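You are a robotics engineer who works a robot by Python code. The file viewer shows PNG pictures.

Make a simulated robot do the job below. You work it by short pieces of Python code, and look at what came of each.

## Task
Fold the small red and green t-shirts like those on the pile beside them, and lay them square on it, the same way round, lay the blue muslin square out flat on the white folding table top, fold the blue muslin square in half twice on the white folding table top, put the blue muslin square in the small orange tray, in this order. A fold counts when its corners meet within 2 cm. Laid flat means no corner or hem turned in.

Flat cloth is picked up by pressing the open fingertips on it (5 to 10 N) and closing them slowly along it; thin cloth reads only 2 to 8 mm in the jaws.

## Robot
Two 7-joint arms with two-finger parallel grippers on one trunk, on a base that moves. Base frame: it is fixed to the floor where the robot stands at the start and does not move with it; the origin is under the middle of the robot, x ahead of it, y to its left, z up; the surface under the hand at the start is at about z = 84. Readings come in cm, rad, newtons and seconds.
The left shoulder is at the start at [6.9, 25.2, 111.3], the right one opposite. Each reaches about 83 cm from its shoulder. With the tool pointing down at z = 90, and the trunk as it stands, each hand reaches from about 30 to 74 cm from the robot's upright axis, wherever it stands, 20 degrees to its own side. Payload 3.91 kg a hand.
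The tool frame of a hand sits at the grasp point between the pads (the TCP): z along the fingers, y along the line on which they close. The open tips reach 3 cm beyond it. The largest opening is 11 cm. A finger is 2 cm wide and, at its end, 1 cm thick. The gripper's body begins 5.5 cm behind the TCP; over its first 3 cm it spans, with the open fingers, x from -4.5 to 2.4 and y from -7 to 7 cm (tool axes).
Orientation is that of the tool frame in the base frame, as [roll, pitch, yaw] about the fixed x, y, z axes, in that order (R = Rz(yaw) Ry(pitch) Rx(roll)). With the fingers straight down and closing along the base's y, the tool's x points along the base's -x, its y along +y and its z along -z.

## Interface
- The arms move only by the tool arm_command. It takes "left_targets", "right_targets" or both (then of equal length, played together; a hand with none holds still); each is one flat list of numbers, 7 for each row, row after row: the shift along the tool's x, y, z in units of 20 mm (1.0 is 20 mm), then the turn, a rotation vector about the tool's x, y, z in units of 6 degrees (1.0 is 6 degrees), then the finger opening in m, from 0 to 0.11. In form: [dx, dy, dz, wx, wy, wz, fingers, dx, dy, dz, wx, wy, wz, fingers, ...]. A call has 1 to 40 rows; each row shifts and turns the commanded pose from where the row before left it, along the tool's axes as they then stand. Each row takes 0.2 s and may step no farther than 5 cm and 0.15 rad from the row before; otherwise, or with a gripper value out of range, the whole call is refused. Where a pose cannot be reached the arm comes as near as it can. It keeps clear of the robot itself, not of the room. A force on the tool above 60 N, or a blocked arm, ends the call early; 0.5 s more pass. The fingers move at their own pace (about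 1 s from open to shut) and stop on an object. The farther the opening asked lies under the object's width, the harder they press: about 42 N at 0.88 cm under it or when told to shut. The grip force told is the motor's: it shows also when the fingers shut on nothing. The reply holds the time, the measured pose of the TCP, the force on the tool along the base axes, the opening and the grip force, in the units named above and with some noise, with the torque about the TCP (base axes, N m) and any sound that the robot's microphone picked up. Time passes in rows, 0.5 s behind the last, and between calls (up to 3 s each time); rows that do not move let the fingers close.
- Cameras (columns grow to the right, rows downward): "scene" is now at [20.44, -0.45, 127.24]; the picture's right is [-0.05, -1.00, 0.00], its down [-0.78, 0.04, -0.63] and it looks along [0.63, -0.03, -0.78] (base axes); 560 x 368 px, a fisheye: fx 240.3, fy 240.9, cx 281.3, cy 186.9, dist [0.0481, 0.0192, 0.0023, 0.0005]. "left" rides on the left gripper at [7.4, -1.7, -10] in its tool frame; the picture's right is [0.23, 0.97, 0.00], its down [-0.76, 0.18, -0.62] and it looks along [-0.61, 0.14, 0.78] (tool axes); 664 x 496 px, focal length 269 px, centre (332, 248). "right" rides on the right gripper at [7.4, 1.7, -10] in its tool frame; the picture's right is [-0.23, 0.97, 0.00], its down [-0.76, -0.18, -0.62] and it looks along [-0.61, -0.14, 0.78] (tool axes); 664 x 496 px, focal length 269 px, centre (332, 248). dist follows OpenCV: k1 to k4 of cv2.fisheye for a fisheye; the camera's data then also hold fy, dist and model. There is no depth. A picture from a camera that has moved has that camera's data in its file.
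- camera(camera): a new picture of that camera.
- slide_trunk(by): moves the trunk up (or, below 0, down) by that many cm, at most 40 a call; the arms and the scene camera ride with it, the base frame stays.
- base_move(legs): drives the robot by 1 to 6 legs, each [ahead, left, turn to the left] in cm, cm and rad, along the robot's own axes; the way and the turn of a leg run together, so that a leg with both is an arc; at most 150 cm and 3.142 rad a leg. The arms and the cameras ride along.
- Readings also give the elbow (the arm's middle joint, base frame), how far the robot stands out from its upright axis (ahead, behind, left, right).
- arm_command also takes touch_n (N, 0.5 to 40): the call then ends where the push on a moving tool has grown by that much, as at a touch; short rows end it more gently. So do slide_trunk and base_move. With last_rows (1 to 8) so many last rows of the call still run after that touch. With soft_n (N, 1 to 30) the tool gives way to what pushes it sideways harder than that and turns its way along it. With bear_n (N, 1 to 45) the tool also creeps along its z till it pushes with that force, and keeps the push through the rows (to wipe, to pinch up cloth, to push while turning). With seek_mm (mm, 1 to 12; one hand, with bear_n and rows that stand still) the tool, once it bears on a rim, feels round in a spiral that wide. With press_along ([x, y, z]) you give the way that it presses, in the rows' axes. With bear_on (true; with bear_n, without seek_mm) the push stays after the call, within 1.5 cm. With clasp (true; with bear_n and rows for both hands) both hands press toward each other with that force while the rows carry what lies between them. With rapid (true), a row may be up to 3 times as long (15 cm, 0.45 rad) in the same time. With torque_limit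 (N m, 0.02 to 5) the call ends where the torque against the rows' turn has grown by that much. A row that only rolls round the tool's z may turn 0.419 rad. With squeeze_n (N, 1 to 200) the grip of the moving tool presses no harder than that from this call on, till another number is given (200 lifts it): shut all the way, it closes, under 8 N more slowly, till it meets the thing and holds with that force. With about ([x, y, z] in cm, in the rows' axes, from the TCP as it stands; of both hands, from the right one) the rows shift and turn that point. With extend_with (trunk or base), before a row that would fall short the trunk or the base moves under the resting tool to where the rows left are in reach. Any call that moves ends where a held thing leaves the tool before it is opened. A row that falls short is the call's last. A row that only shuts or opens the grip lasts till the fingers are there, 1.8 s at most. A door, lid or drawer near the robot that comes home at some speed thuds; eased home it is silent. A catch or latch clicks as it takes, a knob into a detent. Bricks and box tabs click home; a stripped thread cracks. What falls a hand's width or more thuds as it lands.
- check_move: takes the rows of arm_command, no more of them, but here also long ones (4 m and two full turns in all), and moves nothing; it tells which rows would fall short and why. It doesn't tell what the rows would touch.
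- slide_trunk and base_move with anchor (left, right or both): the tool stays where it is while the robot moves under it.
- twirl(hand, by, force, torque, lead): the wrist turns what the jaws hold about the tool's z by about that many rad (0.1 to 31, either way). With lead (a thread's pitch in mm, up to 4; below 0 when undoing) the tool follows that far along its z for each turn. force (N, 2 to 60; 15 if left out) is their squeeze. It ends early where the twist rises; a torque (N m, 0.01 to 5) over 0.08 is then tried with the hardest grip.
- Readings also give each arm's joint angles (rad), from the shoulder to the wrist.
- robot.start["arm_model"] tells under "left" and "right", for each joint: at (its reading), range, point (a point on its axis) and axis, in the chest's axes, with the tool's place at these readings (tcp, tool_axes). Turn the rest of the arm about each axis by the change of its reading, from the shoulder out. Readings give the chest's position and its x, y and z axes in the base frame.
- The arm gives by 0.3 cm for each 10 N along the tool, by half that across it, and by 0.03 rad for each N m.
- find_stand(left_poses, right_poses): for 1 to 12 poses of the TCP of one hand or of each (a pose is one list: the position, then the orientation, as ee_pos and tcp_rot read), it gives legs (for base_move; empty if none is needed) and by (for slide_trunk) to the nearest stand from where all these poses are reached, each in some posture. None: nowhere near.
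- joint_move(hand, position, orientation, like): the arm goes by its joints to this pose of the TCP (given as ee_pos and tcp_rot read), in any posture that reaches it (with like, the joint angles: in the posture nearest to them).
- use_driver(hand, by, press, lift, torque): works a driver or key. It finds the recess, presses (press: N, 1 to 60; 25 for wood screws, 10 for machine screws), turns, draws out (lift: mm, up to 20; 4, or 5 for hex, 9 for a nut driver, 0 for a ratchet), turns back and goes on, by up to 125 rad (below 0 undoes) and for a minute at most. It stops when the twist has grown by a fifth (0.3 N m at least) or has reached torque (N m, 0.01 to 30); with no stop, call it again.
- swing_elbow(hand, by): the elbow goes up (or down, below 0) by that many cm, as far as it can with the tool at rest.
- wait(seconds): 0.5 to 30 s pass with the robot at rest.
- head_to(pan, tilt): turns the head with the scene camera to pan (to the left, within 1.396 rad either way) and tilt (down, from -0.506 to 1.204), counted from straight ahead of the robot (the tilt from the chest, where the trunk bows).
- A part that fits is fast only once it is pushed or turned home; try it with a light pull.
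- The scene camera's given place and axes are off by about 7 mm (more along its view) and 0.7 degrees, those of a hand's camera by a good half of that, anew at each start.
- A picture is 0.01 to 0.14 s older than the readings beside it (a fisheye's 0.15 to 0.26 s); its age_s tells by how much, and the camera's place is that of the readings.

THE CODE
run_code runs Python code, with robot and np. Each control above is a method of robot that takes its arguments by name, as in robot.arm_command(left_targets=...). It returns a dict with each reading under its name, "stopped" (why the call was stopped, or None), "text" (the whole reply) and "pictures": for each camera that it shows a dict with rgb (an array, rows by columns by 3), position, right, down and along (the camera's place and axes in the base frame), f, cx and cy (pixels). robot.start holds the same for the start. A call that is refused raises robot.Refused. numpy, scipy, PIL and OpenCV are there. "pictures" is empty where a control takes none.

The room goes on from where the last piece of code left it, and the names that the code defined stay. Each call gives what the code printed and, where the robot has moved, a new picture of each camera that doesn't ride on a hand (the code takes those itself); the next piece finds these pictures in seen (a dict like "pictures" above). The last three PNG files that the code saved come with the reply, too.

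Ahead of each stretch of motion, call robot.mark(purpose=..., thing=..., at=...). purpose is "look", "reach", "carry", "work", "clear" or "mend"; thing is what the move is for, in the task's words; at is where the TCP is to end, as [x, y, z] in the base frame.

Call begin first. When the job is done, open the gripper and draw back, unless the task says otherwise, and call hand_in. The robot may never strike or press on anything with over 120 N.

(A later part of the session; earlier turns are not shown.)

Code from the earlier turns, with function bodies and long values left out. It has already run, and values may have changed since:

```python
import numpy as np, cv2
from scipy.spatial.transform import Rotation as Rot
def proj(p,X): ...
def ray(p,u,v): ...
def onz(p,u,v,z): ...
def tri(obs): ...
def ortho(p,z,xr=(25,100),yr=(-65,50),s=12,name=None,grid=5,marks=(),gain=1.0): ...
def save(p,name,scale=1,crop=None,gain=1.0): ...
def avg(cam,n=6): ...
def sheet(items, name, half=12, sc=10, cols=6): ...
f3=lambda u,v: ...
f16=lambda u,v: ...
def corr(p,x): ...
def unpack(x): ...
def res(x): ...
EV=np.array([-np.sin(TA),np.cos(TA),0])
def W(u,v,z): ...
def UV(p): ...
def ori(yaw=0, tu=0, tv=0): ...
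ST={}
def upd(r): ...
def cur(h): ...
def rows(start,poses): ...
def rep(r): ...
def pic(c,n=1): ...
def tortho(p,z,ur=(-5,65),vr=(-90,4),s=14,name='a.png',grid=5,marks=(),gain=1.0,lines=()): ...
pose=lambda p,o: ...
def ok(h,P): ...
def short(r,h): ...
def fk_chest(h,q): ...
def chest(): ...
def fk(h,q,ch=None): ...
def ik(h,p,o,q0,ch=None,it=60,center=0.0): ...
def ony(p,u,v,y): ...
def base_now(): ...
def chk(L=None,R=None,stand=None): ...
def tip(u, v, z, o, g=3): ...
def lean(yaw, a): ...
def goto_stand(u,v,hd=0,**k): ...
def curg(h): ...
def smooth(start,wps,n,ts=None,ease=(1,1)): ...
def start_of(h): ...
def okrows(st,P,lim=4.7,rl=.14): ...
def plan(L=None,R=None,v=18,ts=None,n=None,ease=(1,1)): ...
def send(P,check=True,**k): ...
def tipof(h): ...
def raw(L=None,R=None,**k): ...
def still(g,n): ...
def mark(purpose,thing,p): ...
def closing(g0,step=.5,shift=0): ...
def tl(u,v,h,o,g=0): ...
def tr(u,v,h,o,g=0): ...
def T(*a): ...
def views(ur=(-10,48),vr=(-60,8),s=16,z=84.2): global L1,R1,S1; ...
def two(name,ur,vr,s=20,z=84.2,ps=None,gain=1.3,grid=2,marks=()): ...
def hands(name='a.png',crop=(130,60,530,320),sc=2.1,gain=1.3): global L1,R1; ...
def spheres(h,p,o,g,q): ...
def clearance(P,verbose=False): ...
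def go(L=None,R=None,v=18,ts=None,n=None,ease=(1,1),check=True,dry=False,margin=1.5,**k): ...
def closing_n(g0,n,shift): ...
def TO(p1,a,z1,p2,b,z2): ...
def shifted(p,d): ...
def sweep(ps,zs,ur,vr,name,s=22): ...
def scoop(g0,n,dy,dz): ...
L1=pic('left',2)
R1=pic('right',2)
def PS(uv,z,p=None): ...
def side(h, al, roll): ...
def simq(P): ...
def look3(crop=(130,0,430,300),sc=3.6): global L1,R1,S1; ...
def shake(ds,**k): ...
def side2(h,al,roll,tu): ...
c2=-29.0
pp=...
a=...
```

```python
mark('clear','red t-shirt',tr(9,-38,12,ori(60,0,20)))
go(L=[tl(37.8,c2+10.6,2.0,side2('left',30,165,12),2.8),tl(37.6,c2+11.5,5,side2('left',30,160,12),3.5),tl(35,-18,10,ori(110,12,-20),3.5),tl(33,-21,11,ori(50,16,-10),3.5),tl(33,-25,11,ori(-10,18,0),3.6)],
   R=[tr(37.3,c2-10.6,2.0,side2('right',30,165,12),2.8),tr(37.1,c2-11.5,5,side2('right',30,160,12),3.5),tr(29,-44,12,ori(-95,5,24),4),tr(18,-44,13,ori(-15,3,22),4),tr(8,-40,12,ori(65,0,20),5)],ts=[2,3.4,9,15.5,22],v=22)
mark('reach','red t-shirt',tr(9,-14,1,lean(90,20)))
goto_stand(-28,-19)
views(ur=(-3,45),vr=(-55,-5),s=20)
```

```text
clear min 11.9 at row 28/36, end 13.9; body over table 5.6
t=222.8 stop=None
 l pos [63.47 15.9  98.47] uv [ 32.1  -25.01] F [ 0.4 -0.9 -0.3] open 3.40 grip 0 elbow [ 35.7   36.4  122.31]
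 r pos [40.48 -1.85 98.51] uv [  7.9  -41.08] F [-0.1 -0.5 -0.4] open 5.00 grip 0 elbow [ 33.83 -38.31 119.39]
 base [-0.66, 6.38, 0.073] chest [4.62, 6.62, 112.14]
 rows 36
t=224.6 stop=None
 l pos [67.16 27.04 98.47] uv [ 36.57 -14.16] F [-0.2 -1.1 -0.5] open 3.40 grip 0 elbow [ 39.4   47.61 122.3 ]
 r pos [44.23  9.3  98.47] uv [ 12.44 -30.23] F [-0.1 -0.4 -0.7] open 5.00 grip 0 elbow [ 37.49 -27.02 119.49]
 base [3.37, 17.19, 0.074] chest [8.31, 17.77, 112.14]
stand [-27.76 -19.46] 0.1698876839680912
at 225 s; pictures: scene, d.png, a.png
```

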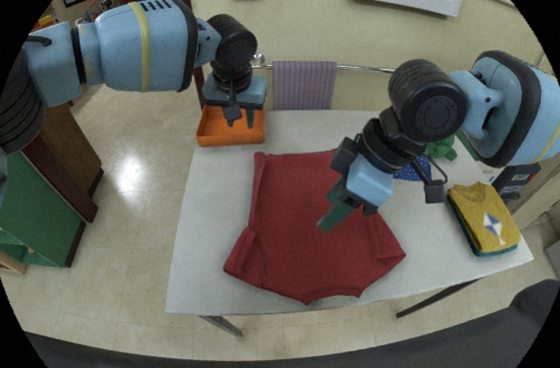

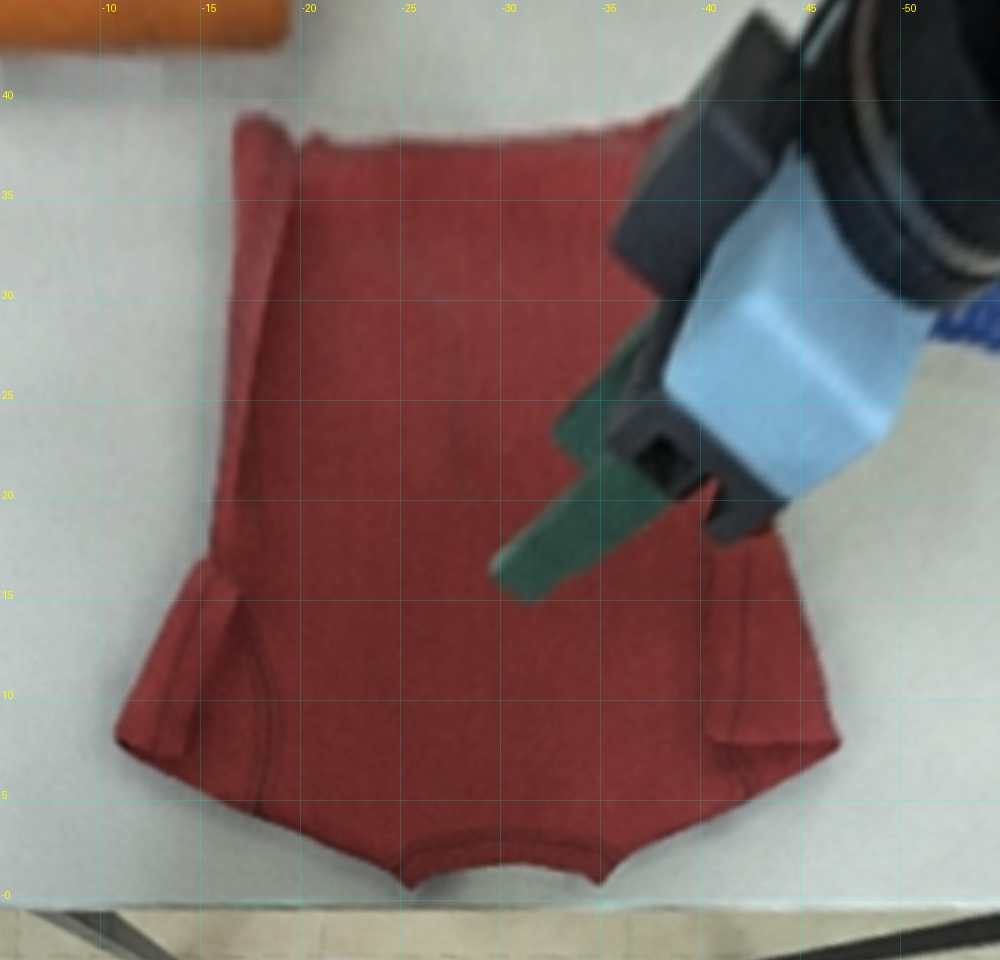

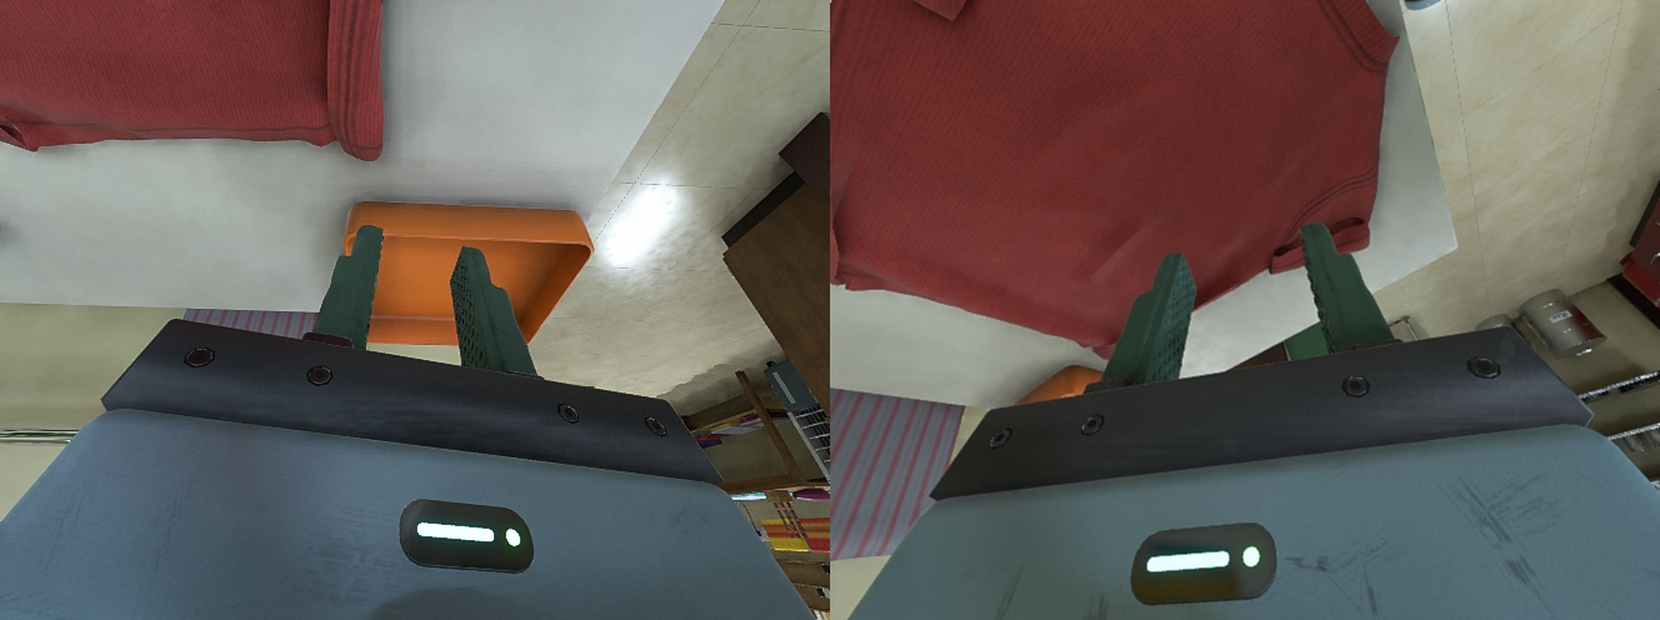

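```python
print('tip',T((R1,(1366-830)/1.25,219/1.25),PS((7.2,-14.1),84.2)))
print('bot',T((R1,(1270-830)/1.25,272/1.25),PS((15.2,-17),84.2)))
oL=ori(0,20,0);oR=ori(-22,8,5)
go(L=[tl(35.9,-18.2,4.2,oL,4.6)],R=[tr(9,-20,9,ori(10,5,12),5),tr(9,-13.2,5,oR,5)],v=20)
S1=pic('scene',3);hands(gain=1.4)
two('b.png',(2,20),(-22,-6),s=36,ps=(R1,),z=85.5,grid=1)
two('c.png',(30,44),(-26,-12),s=36,ps=(L1,),z=86.0,grid=1)
```

```text
tip (array([  6.76, -14.28,  85.04]), array([0.15, 0.15]))
bot (array([ 15.05, -17.05,  86.07]), array([0.75, 0.75]))
clear min 3.8 at row 13/13, end 3.8; body over table 12.1
t=228.0 stop=None
 l pos [65.84 22.99 91.52] uv [ 34.96 -18.11] F [ 0.1 -1.  -0.1] open 4.60 grip 0 elbow [ 40.52  44.6  119.71]
 r pos [39.18 25.85 91.85] uv [  8.57 -13.36] F [-0.4 -0.6 -0.1] open 5.00 grip 0 elbow [ 42.61  -3.21 124.  ]
 base [3.38, 17.23, 0.074] chest [8.33, 17.88, 112.18]
 rows 13
at 228 s; pictures: scene, a.png, b.png, c.png
```

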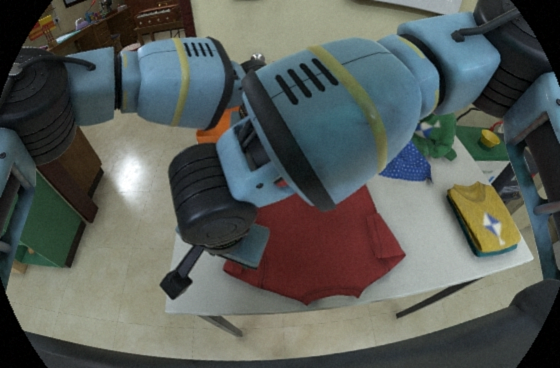

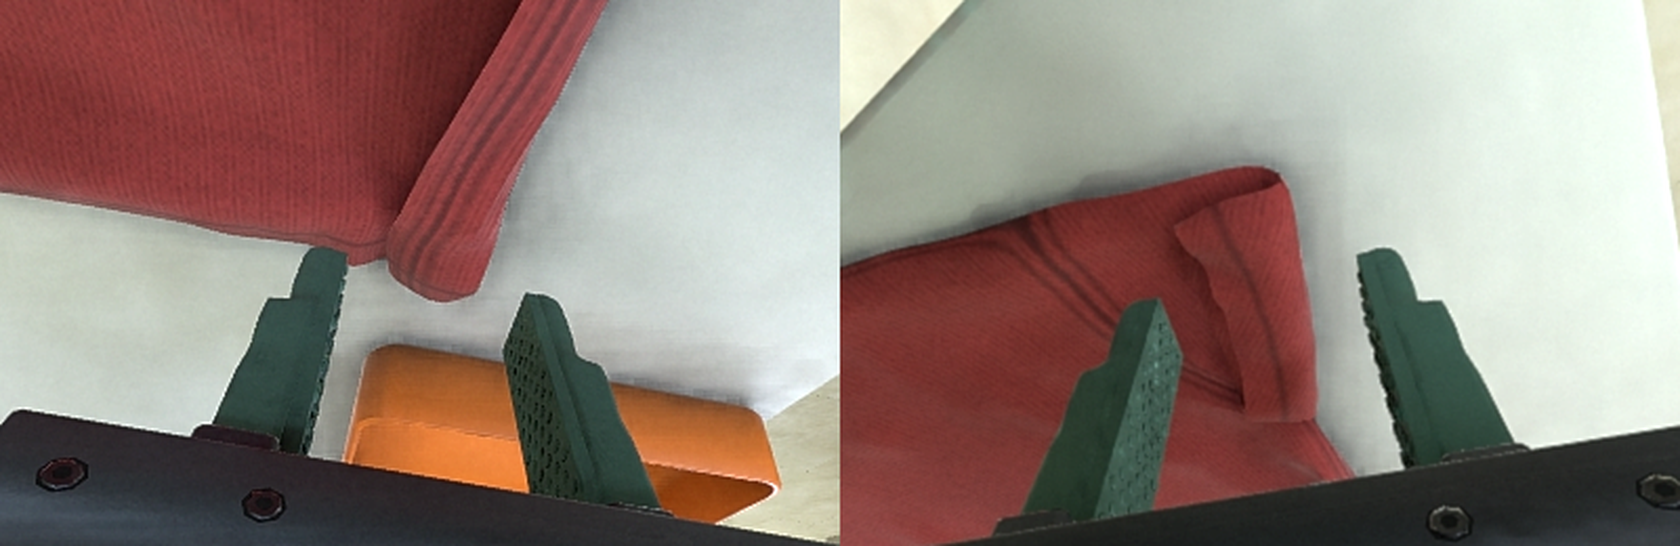

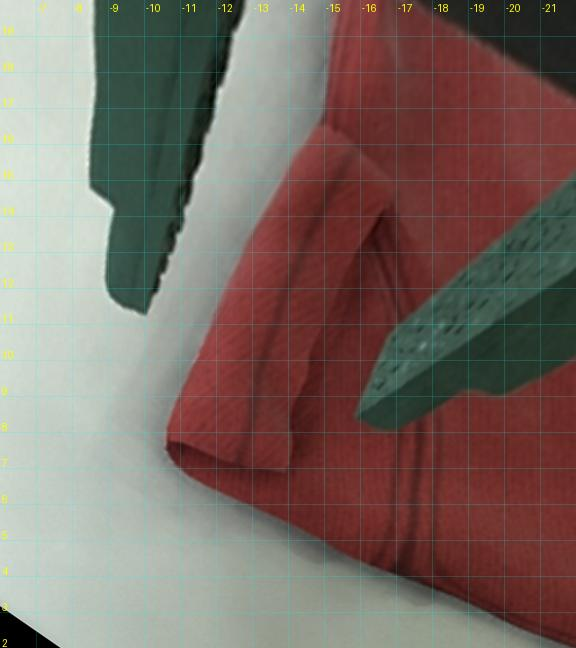

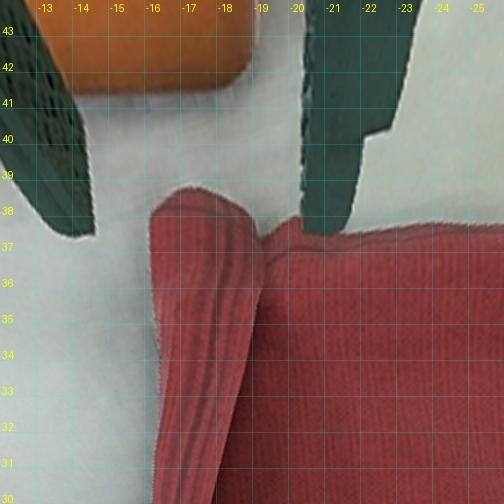

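```python
oR=lean(67,15)
go(L=[tl(36.2,-18.0,2.5,oL,4.8),tl(36.7,-17.9,0.9,oL,4.8)],R=[tr(8.0,-13.6,3.3,lean(60,14),4.2),tr(7.9,-13.1,0.85,oR,4.2)],ts=[3,4],v=20)
hands('b.png',gain=1.4)
r=raw(L=closing_n(4.8,7,-.2),R=closing_n(4.2,7,.2))
hands(gain=1.4)
```

```text
clear min 3.9 at row 1/16, end 6.5; body over table 8.4
t=231.7 stop=None
 l pos [66.47 23.25 88.25] uv [ 35.61 -17.89] F [ 0.3 -0.9 -0.2] open 4.60 grip 0 elbow [ 41.    44.38 117.4 ]
 r pos [38.16 25.38 87.61] uv [  7.52 -13.76] F [-0.4 -0.6  0.2] open 4.40 grip 0 elbow [ 44.01  -5.38 120.51]
 base [3.38, 17.24, 0.074] chest [8.33, 17.89, 112.12]
 rows 16
t=235.4 stop=None
 l pos [66.47 22.75 88.18] uv [ 35.57 -18.39] F [-0.3 -1.   0.1] open 0.33 grip 42 elbow [ 41.11  44.   117.19]
 r pos [37.84 25.43 87.61] uv [  7.21 -13.69] F [ 0.4 -0.8  0.1] open 0.25 grip 42 elbow [ 44.    -5.31 120.41]
 base [3.38, 17.23, 0.074] chest [8.33, 17.87, 112.13]
 tips [ 36.59 -18.4   85.36] [  7.51 -12.98  84.71]
at 235 s; pictures: scene, b.png, a.png
```

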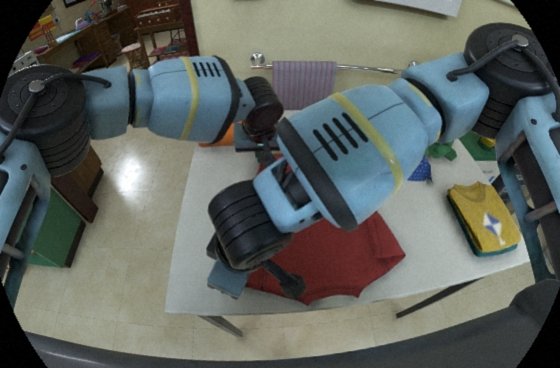

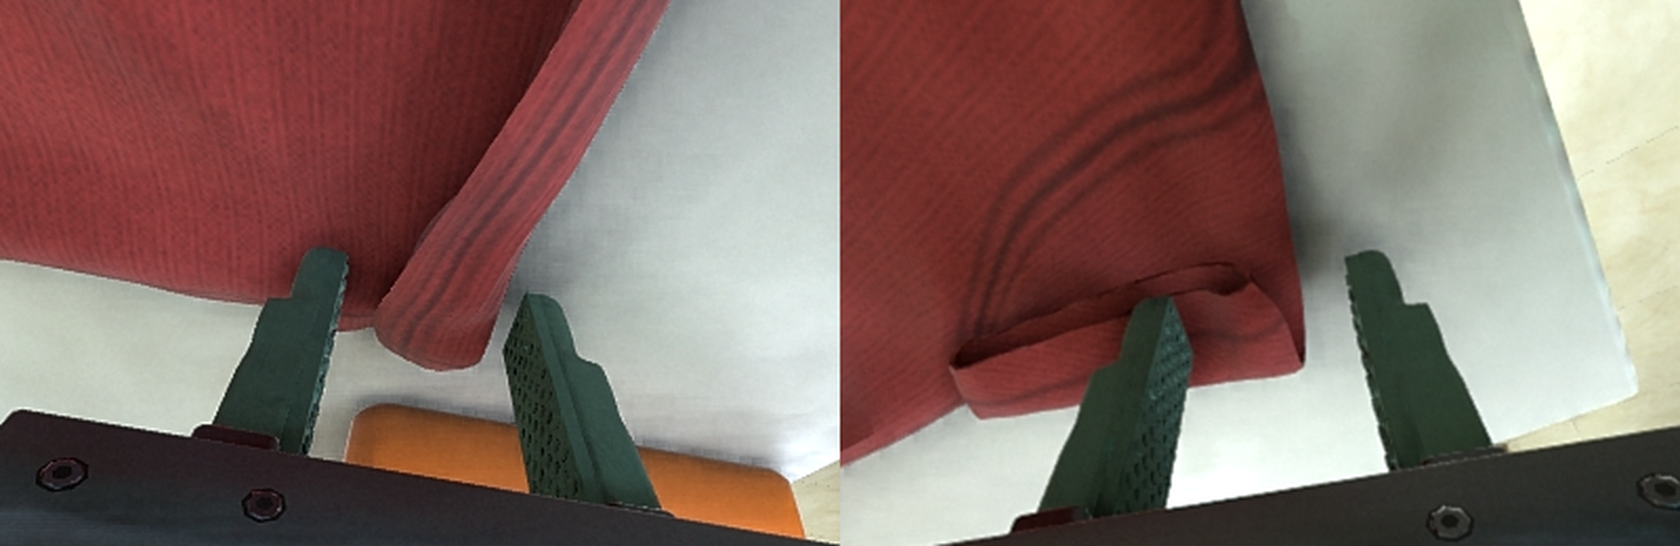

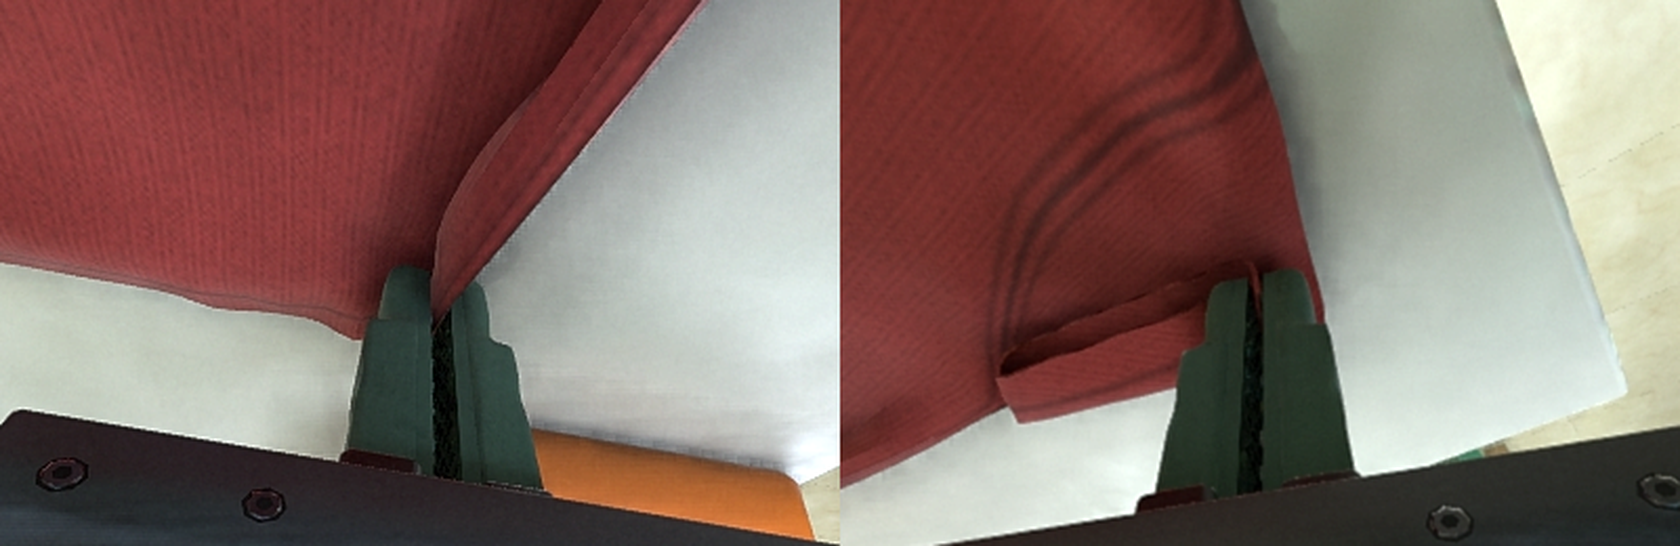

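```python
mark('work','red t-shirt',tr(10,-33.4,1.4,lean(118,15)))
go(L=[tl(36.6,-18.7,2.2,ori(0,20,0)),tl(36.6,-20.7,3.4,ori(0,20,5)),tl(36.6,-23.7,1.6,ori(0,20,12))],
   R=[tr(8,-15.5,4,lean(75,15)),tr(9.3,-25,6.5,lean(100,15)),tr(10,-33.4,1.4,lean(118,15))],ts=[1,2.5,4.2],v=11)
views(ur=(-3,45),vr=(-55,-5),s=20)
```

```text
clear min 4.1 at row 16/17, end 4.1; body over table 8.3
t=240.4 stop=None
 l pos [66.93 16.88 88.88] uv [ 35.62 -24.28] F [-0.4 -0.6  0.2] open 0.30 grip 42 elbow [ 40.71  36.   108.  ]
 r pos [42.45  5.34 87.93] uv [ 10.38 -34.05] F [-0.4 -0.1 -0.4] open 0.25 grip 42 elbow [ 38.21 -27.01 117.  ]
 base [3.38, 17.24, 0.074] chest [8.31, 17.88, 112.21]
 rows 17
at 240 s; pictures: scene, d.png, a.png
```

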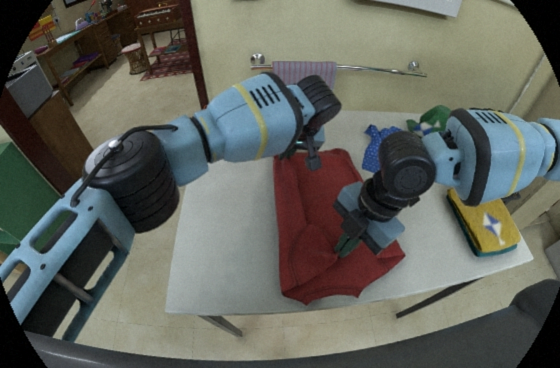

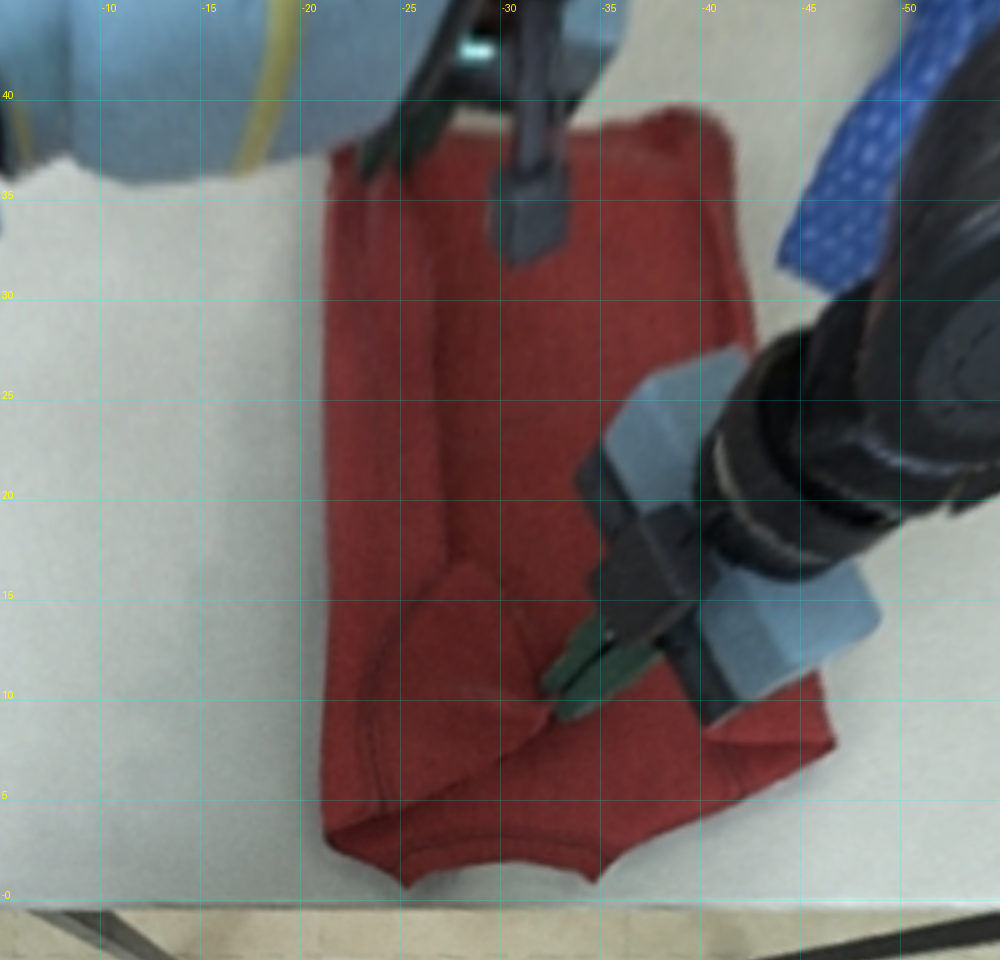

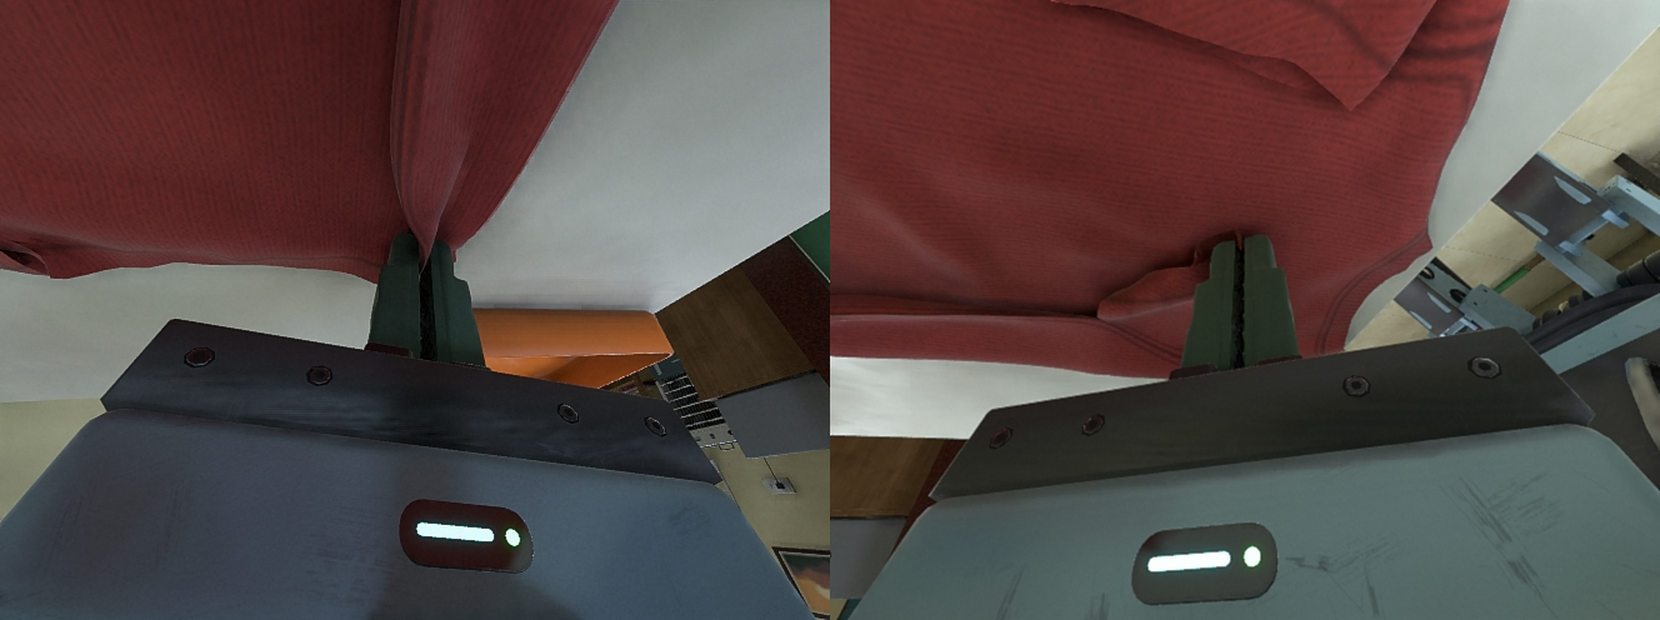

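```python
go(L=[tl(36.6,-24.2,1.6,ori(0,20,9))],R=[tr(10.2,-34.8,1.3,lean(118,15))],v=6)
mark('clear','red t-shirt',tr(30,-36,12,ori(20,15,5)))
go(L=[tl(36.6,-25.3,1.6,ori(0,20,5),2.6),tl(36.6,-27.3,1.9,ori(0,20,-2),3),tl(35.5,-27.5,6.5,ori(-5,18,-4),3),tl(24,-12,13,ori(-40,8,-12),4),tl(11,-10,13,ori(-66,2,-15),4.2)],
   R=[tr(10.2,-34.8,1.4,lean(118,15),2.6),tr(10.2,-35.2,3.5,lean(116,15),3.5),tr(11,-39,9,lean(100,15),3.5),tr(24,-42,13,ori(60,10,10),4),tr(33,-27,12,ori(15,20,6),4.6)],ts=[1.8,3.2,4.8,9,13],v=22)
mark('reach','red t-shirt',tl(9,-42,1,ori(-80,0,-15)))
goto_stand(-28,-38.5)
views(ur=(-3,45),vr=(-55,-5),s=20)
```

```text
clear min 4.2 at row 1/3, end 4.6; body over table 8.4
t=241.6 stop=None
 l pos [66.95 16.52 88.89] uv [ 35.61 -24.64] F [-0.1 -0.8  0.3] open 0.30 grip 42 elbow [ 40.8   36.8  107.82]
 r pos [42.71  3.95 88.02] uv [ 10.54 -35.46] F [-0.3 -0.1 -0.2] open 0.25 grip 42 elbow [ 37.3  -28.19 116.78]
 base [3.38, 17.24, 0.074] chest [8.31, 17.88, 112.21]
 rows 3
clear min 4.3 at row 5/21, end 14.5; body over table 8.7
t=246.2 stop=None
 l pos [ 41.17  30.01 100.44] uv [10.85 -9.35] F [ 0.2 -0.7 -0.1] open 4.25 grip 0 elbow [ 34.59  63.48 108.68]
 r pos [63.62 13.71 98.68] uv [ 32.09 -27.21] F [-0.3 -0.8 -0.8] open 4.45 grip 0 elbow [ 42.11 -14.53 123.5 ]
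 base [3.38, 17.24, 0.074] chest [8.34, 17.87, 112.14]
 rows 21
t=248.8 stop=None
 l pos [ 42.28  11.15 100.44] uv [ 10.62 -28.25] F [ 0.1 -0.8 -0.2] open 4.25 grip 0 elbow [ 35.79  44.7  108.71]
 r pos [64.58 -5.29 98.62] uv [ 31.7  -46.23] F [-0.3 -0.5 -0.2] open 4.45 grip 0 elbow [ 43.01 -33.52 123.5 ]
 base [4.47, -1.21, 0.072] chest [9.39, -0.88, 112.16]
stand [-27.97 -37.89] 0.05529612494192645
at 249 s; pictures: scene, d.png, a.png
```

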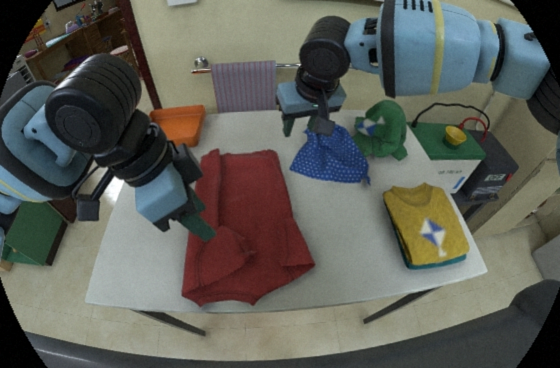

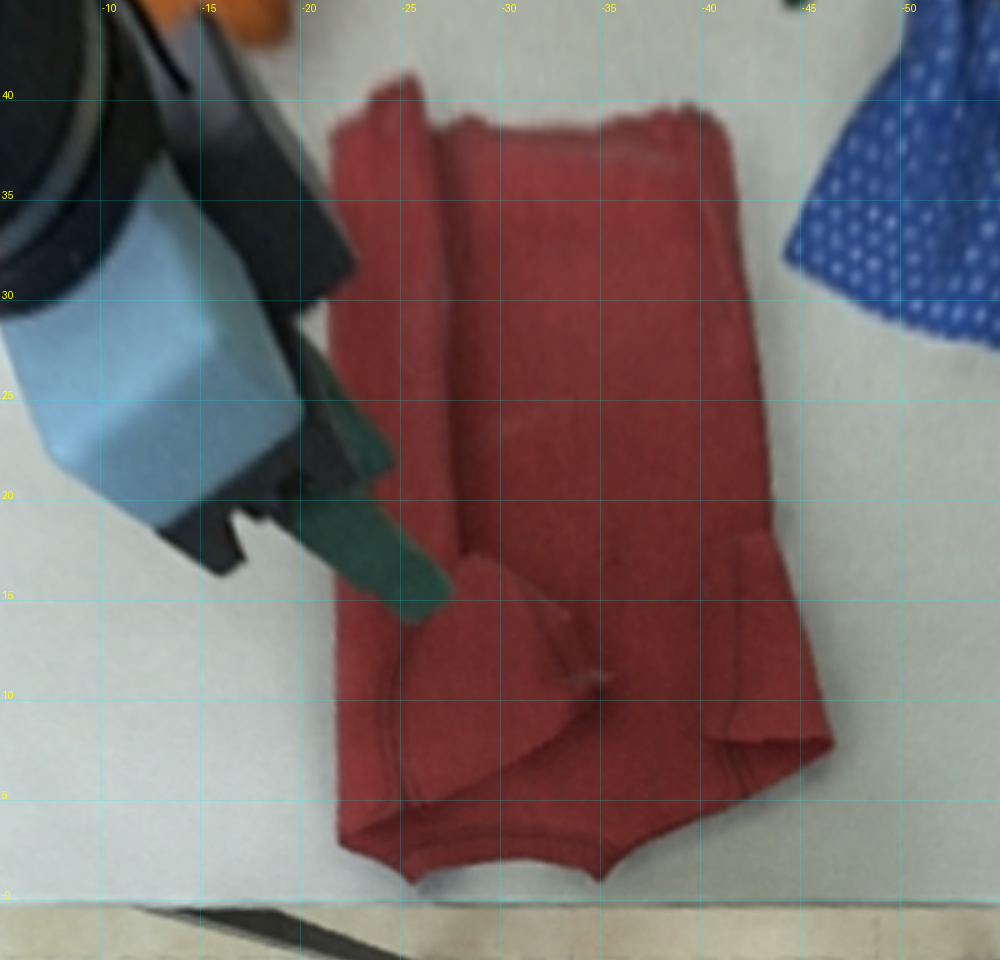

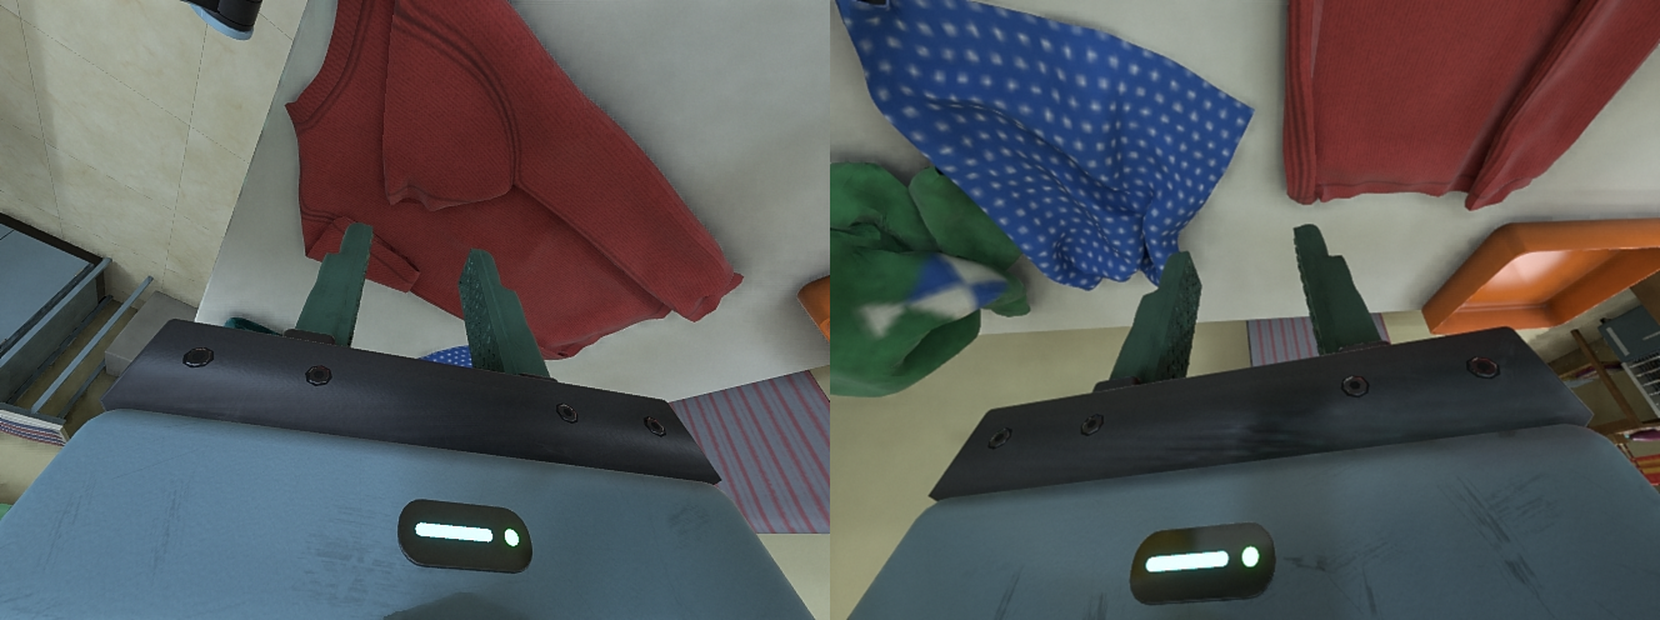

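```python
oL=lean(-88,15);oR=ori(5,20,0)
go(L=[tl(9.5,-38,7,lean(-82,15),4.2),tl(9.5,-41.0,3.0,oL,4.2)],R=[tr(35.3,-41.3,7,ori(7,20,2),4.6),tr(36.3,-40.4,3.3,oR,4.6)],ts=[3,4.2],v=20)
hands(gain=1.4)
two('b.png',(2,18),(-50,-34),s=36,ps=(L1,),z=85.9,grid=1)
two('c.png',(30,44),(-48,-32),s=36,ps=(R1,),z=85.0,grid=1)
```

```text
clear min 3.1 at row 5/6, end 3.3; body over table 10.4
t=250.5 stop=None
 l pos [41.94 -0.89 90.41] uv [  9.43 -40.23] F [ 0.2 -0.7 -0.1] open 4.25 grip 0 elbow [ 40.32  34.3  103.32]
 r pos [67.76  0.8  89.91] uv [ 35.3  -40.38] F [-0.4 -0.4 -0.4] open 4.45 grip 0 elbow [ 45.61 -24.2  118.01]
 base [4.47, -1.22, 0.072] chest [9.4, -0.86, 112.12]
 rows 6
at 251 s; pictures: scene, a.png, b.png, c.png
```

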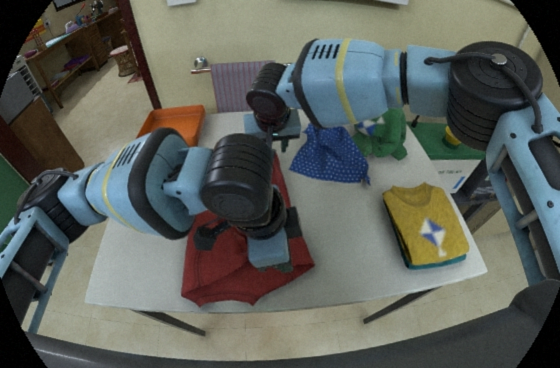

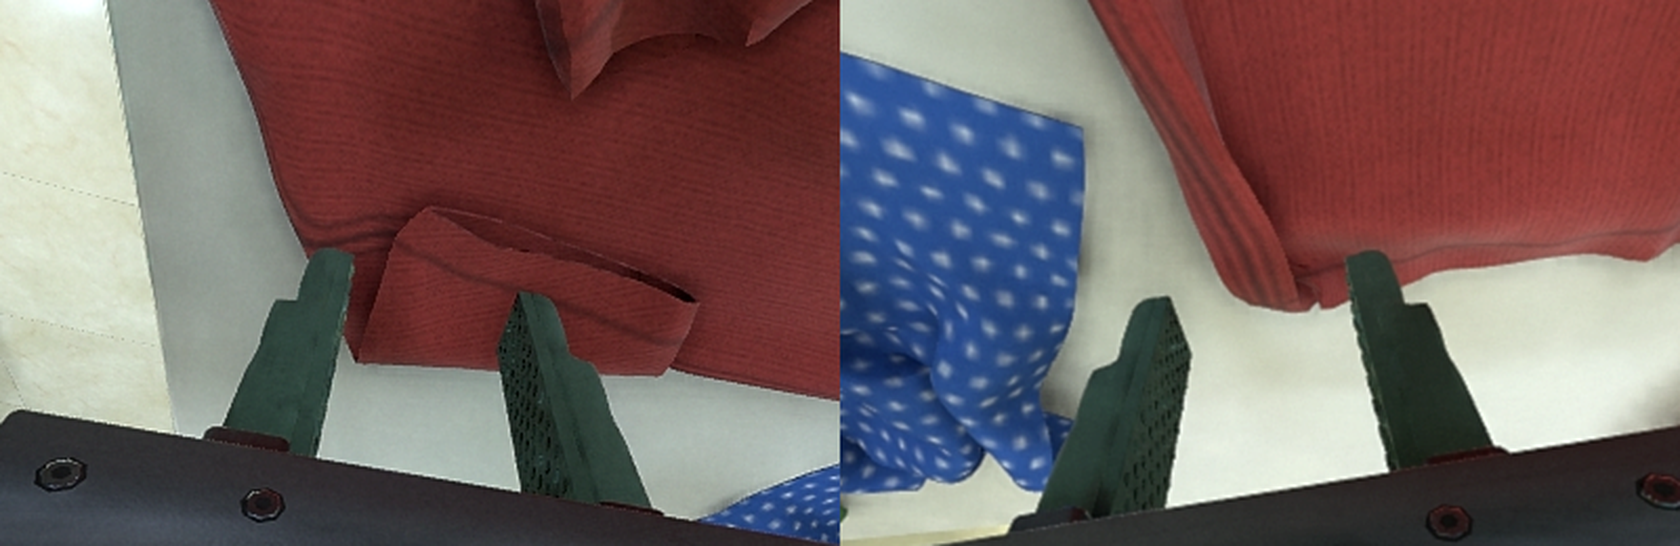

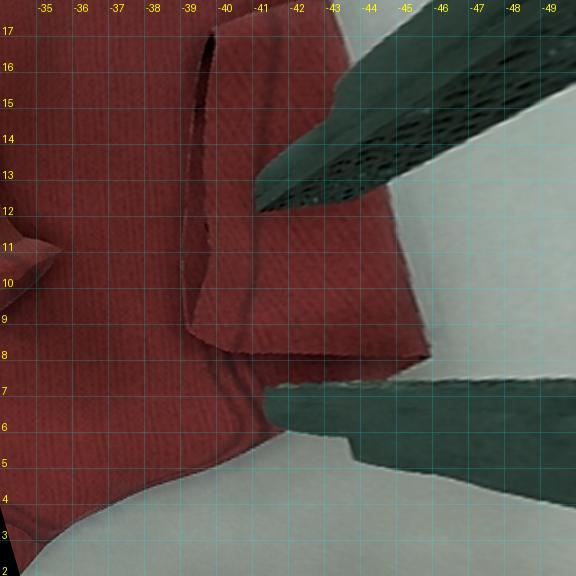

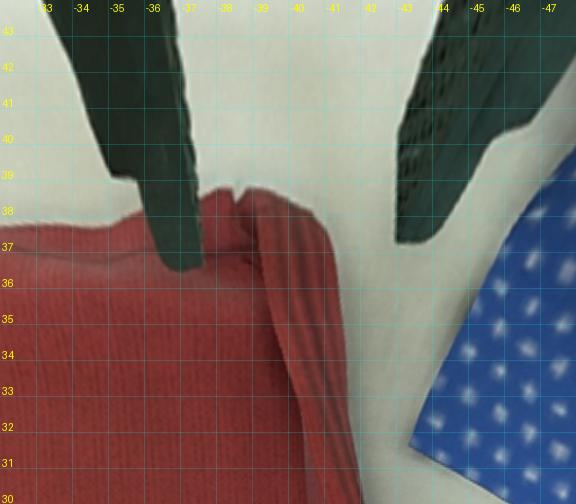

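```python
go(L=[tl(9.4,-41.3,0.7,oL,4.2)],R=[tr(36.8,-40.1,0.7,oR,4.6)],v=8)
r=raw(L=closing_n(4.25,7,.2),R=closing_n(4.5,7,.2))
hands(gain=1.4)
```

```text
clear min 3.6 at row 1/3, end 4.0; body over table 7.8
t=251.7 stop=None
 l pos [41.94 -1.18 88.11] uv [  9.41 -40.52] F [ 0.2 -0.6 -0.1] open 4.15 grip 0 elbow [ 39.91  34.32 101.89]
 r pos [68.13  1.12 87.29] uv [ 35.7  -40.08] F [-0.7 -0.5  0.2] open 4.45 grip 0 elbow [ 45.9  -23.41 116.2 ]
 base [4.47, -1.22, 0.072] chest [9.39, -0.87, 112.12]
 rows 3
t=255.0 stop=None
 l pos [42.34 -1.16 88.12] uv [  9.81 -40.53] F [ 0.2 -0.6  0. ] open 0.25 grip 42 elbow [ 39.9   34.29 102.  ]
 r pos [68.12  1.52 87.39] uv [ 35.71 -39.68] F [-0.8 -0.4  0.5] open 0.25 grip 42 elbow [ 45.89 -23.1  116.02]
 base [4.47, -1.22, 0.072] chest [9.39, -0.87, 112.12]
 tips [  9.84 -41.32  85.23] [ 36.72 -39.69  84.56]
at 255 s; pictures: scene, a.png
```

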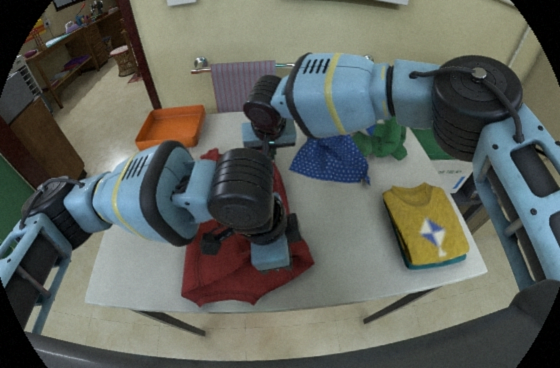

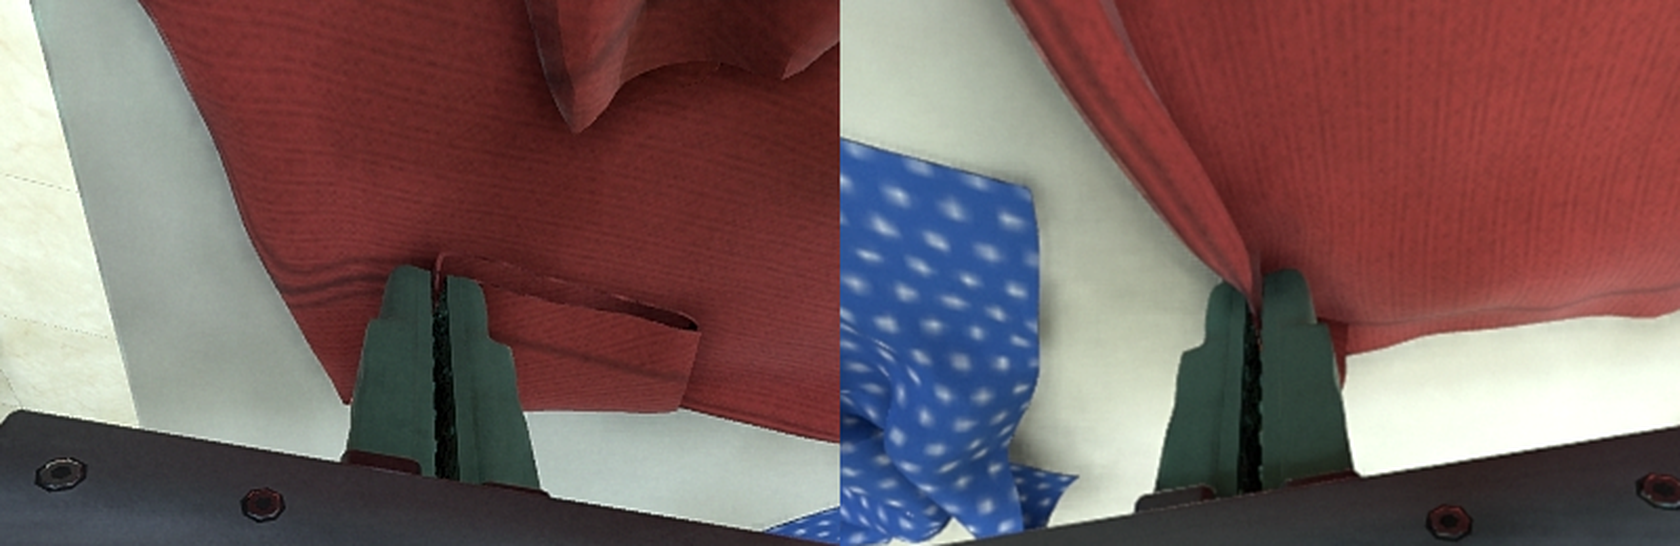

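```python
mark('work','red t-shirt',tl(11,-25.8,2.2,lean(-115,15)))
go(R=[tr(36.7,-39.4,2.0,ori(4,20,0)),tr(36.7,-37.5,3.2,ori(2,20,-4)),tr(36.7,-34.7,1.6,ori(0,20,-8))],
   L=[tl(10,-39.3,3.8,lean(-92,15)),tl(10.5,-32.5,6.2,lean(-103,15)),tl(11,-25.8,2.3,lean(-115,15))],ts=[1,2.5,4.2],v=11)
views(ur=(-3,45),vr=(-55,-5),s=20)
```

```text
clear min 3.5 at row 2/13, end 3.6; body over table 8.1
t=258.1 stop=None
 l pos [42.89 14.37 89.67] uv [ 11.46 -25.08] F [ 0.1 -0.6  0.1] open 0.25 grip 42 elbow [ 32.7   47.11 103.71]
 r pos [67.67  6.92 88.18] uv [ 35.65 -34.27] F [-0.6 -0.8 -0.1] open 0.25 grip 42 elbow [ 44.38 -15.39 115.  ]
 base [4.47, -1.22, 0.072] chest [9.39, -0.87, 112.14]
 rows 13
at 258 s; pictures: scene, d.png, a.png
```

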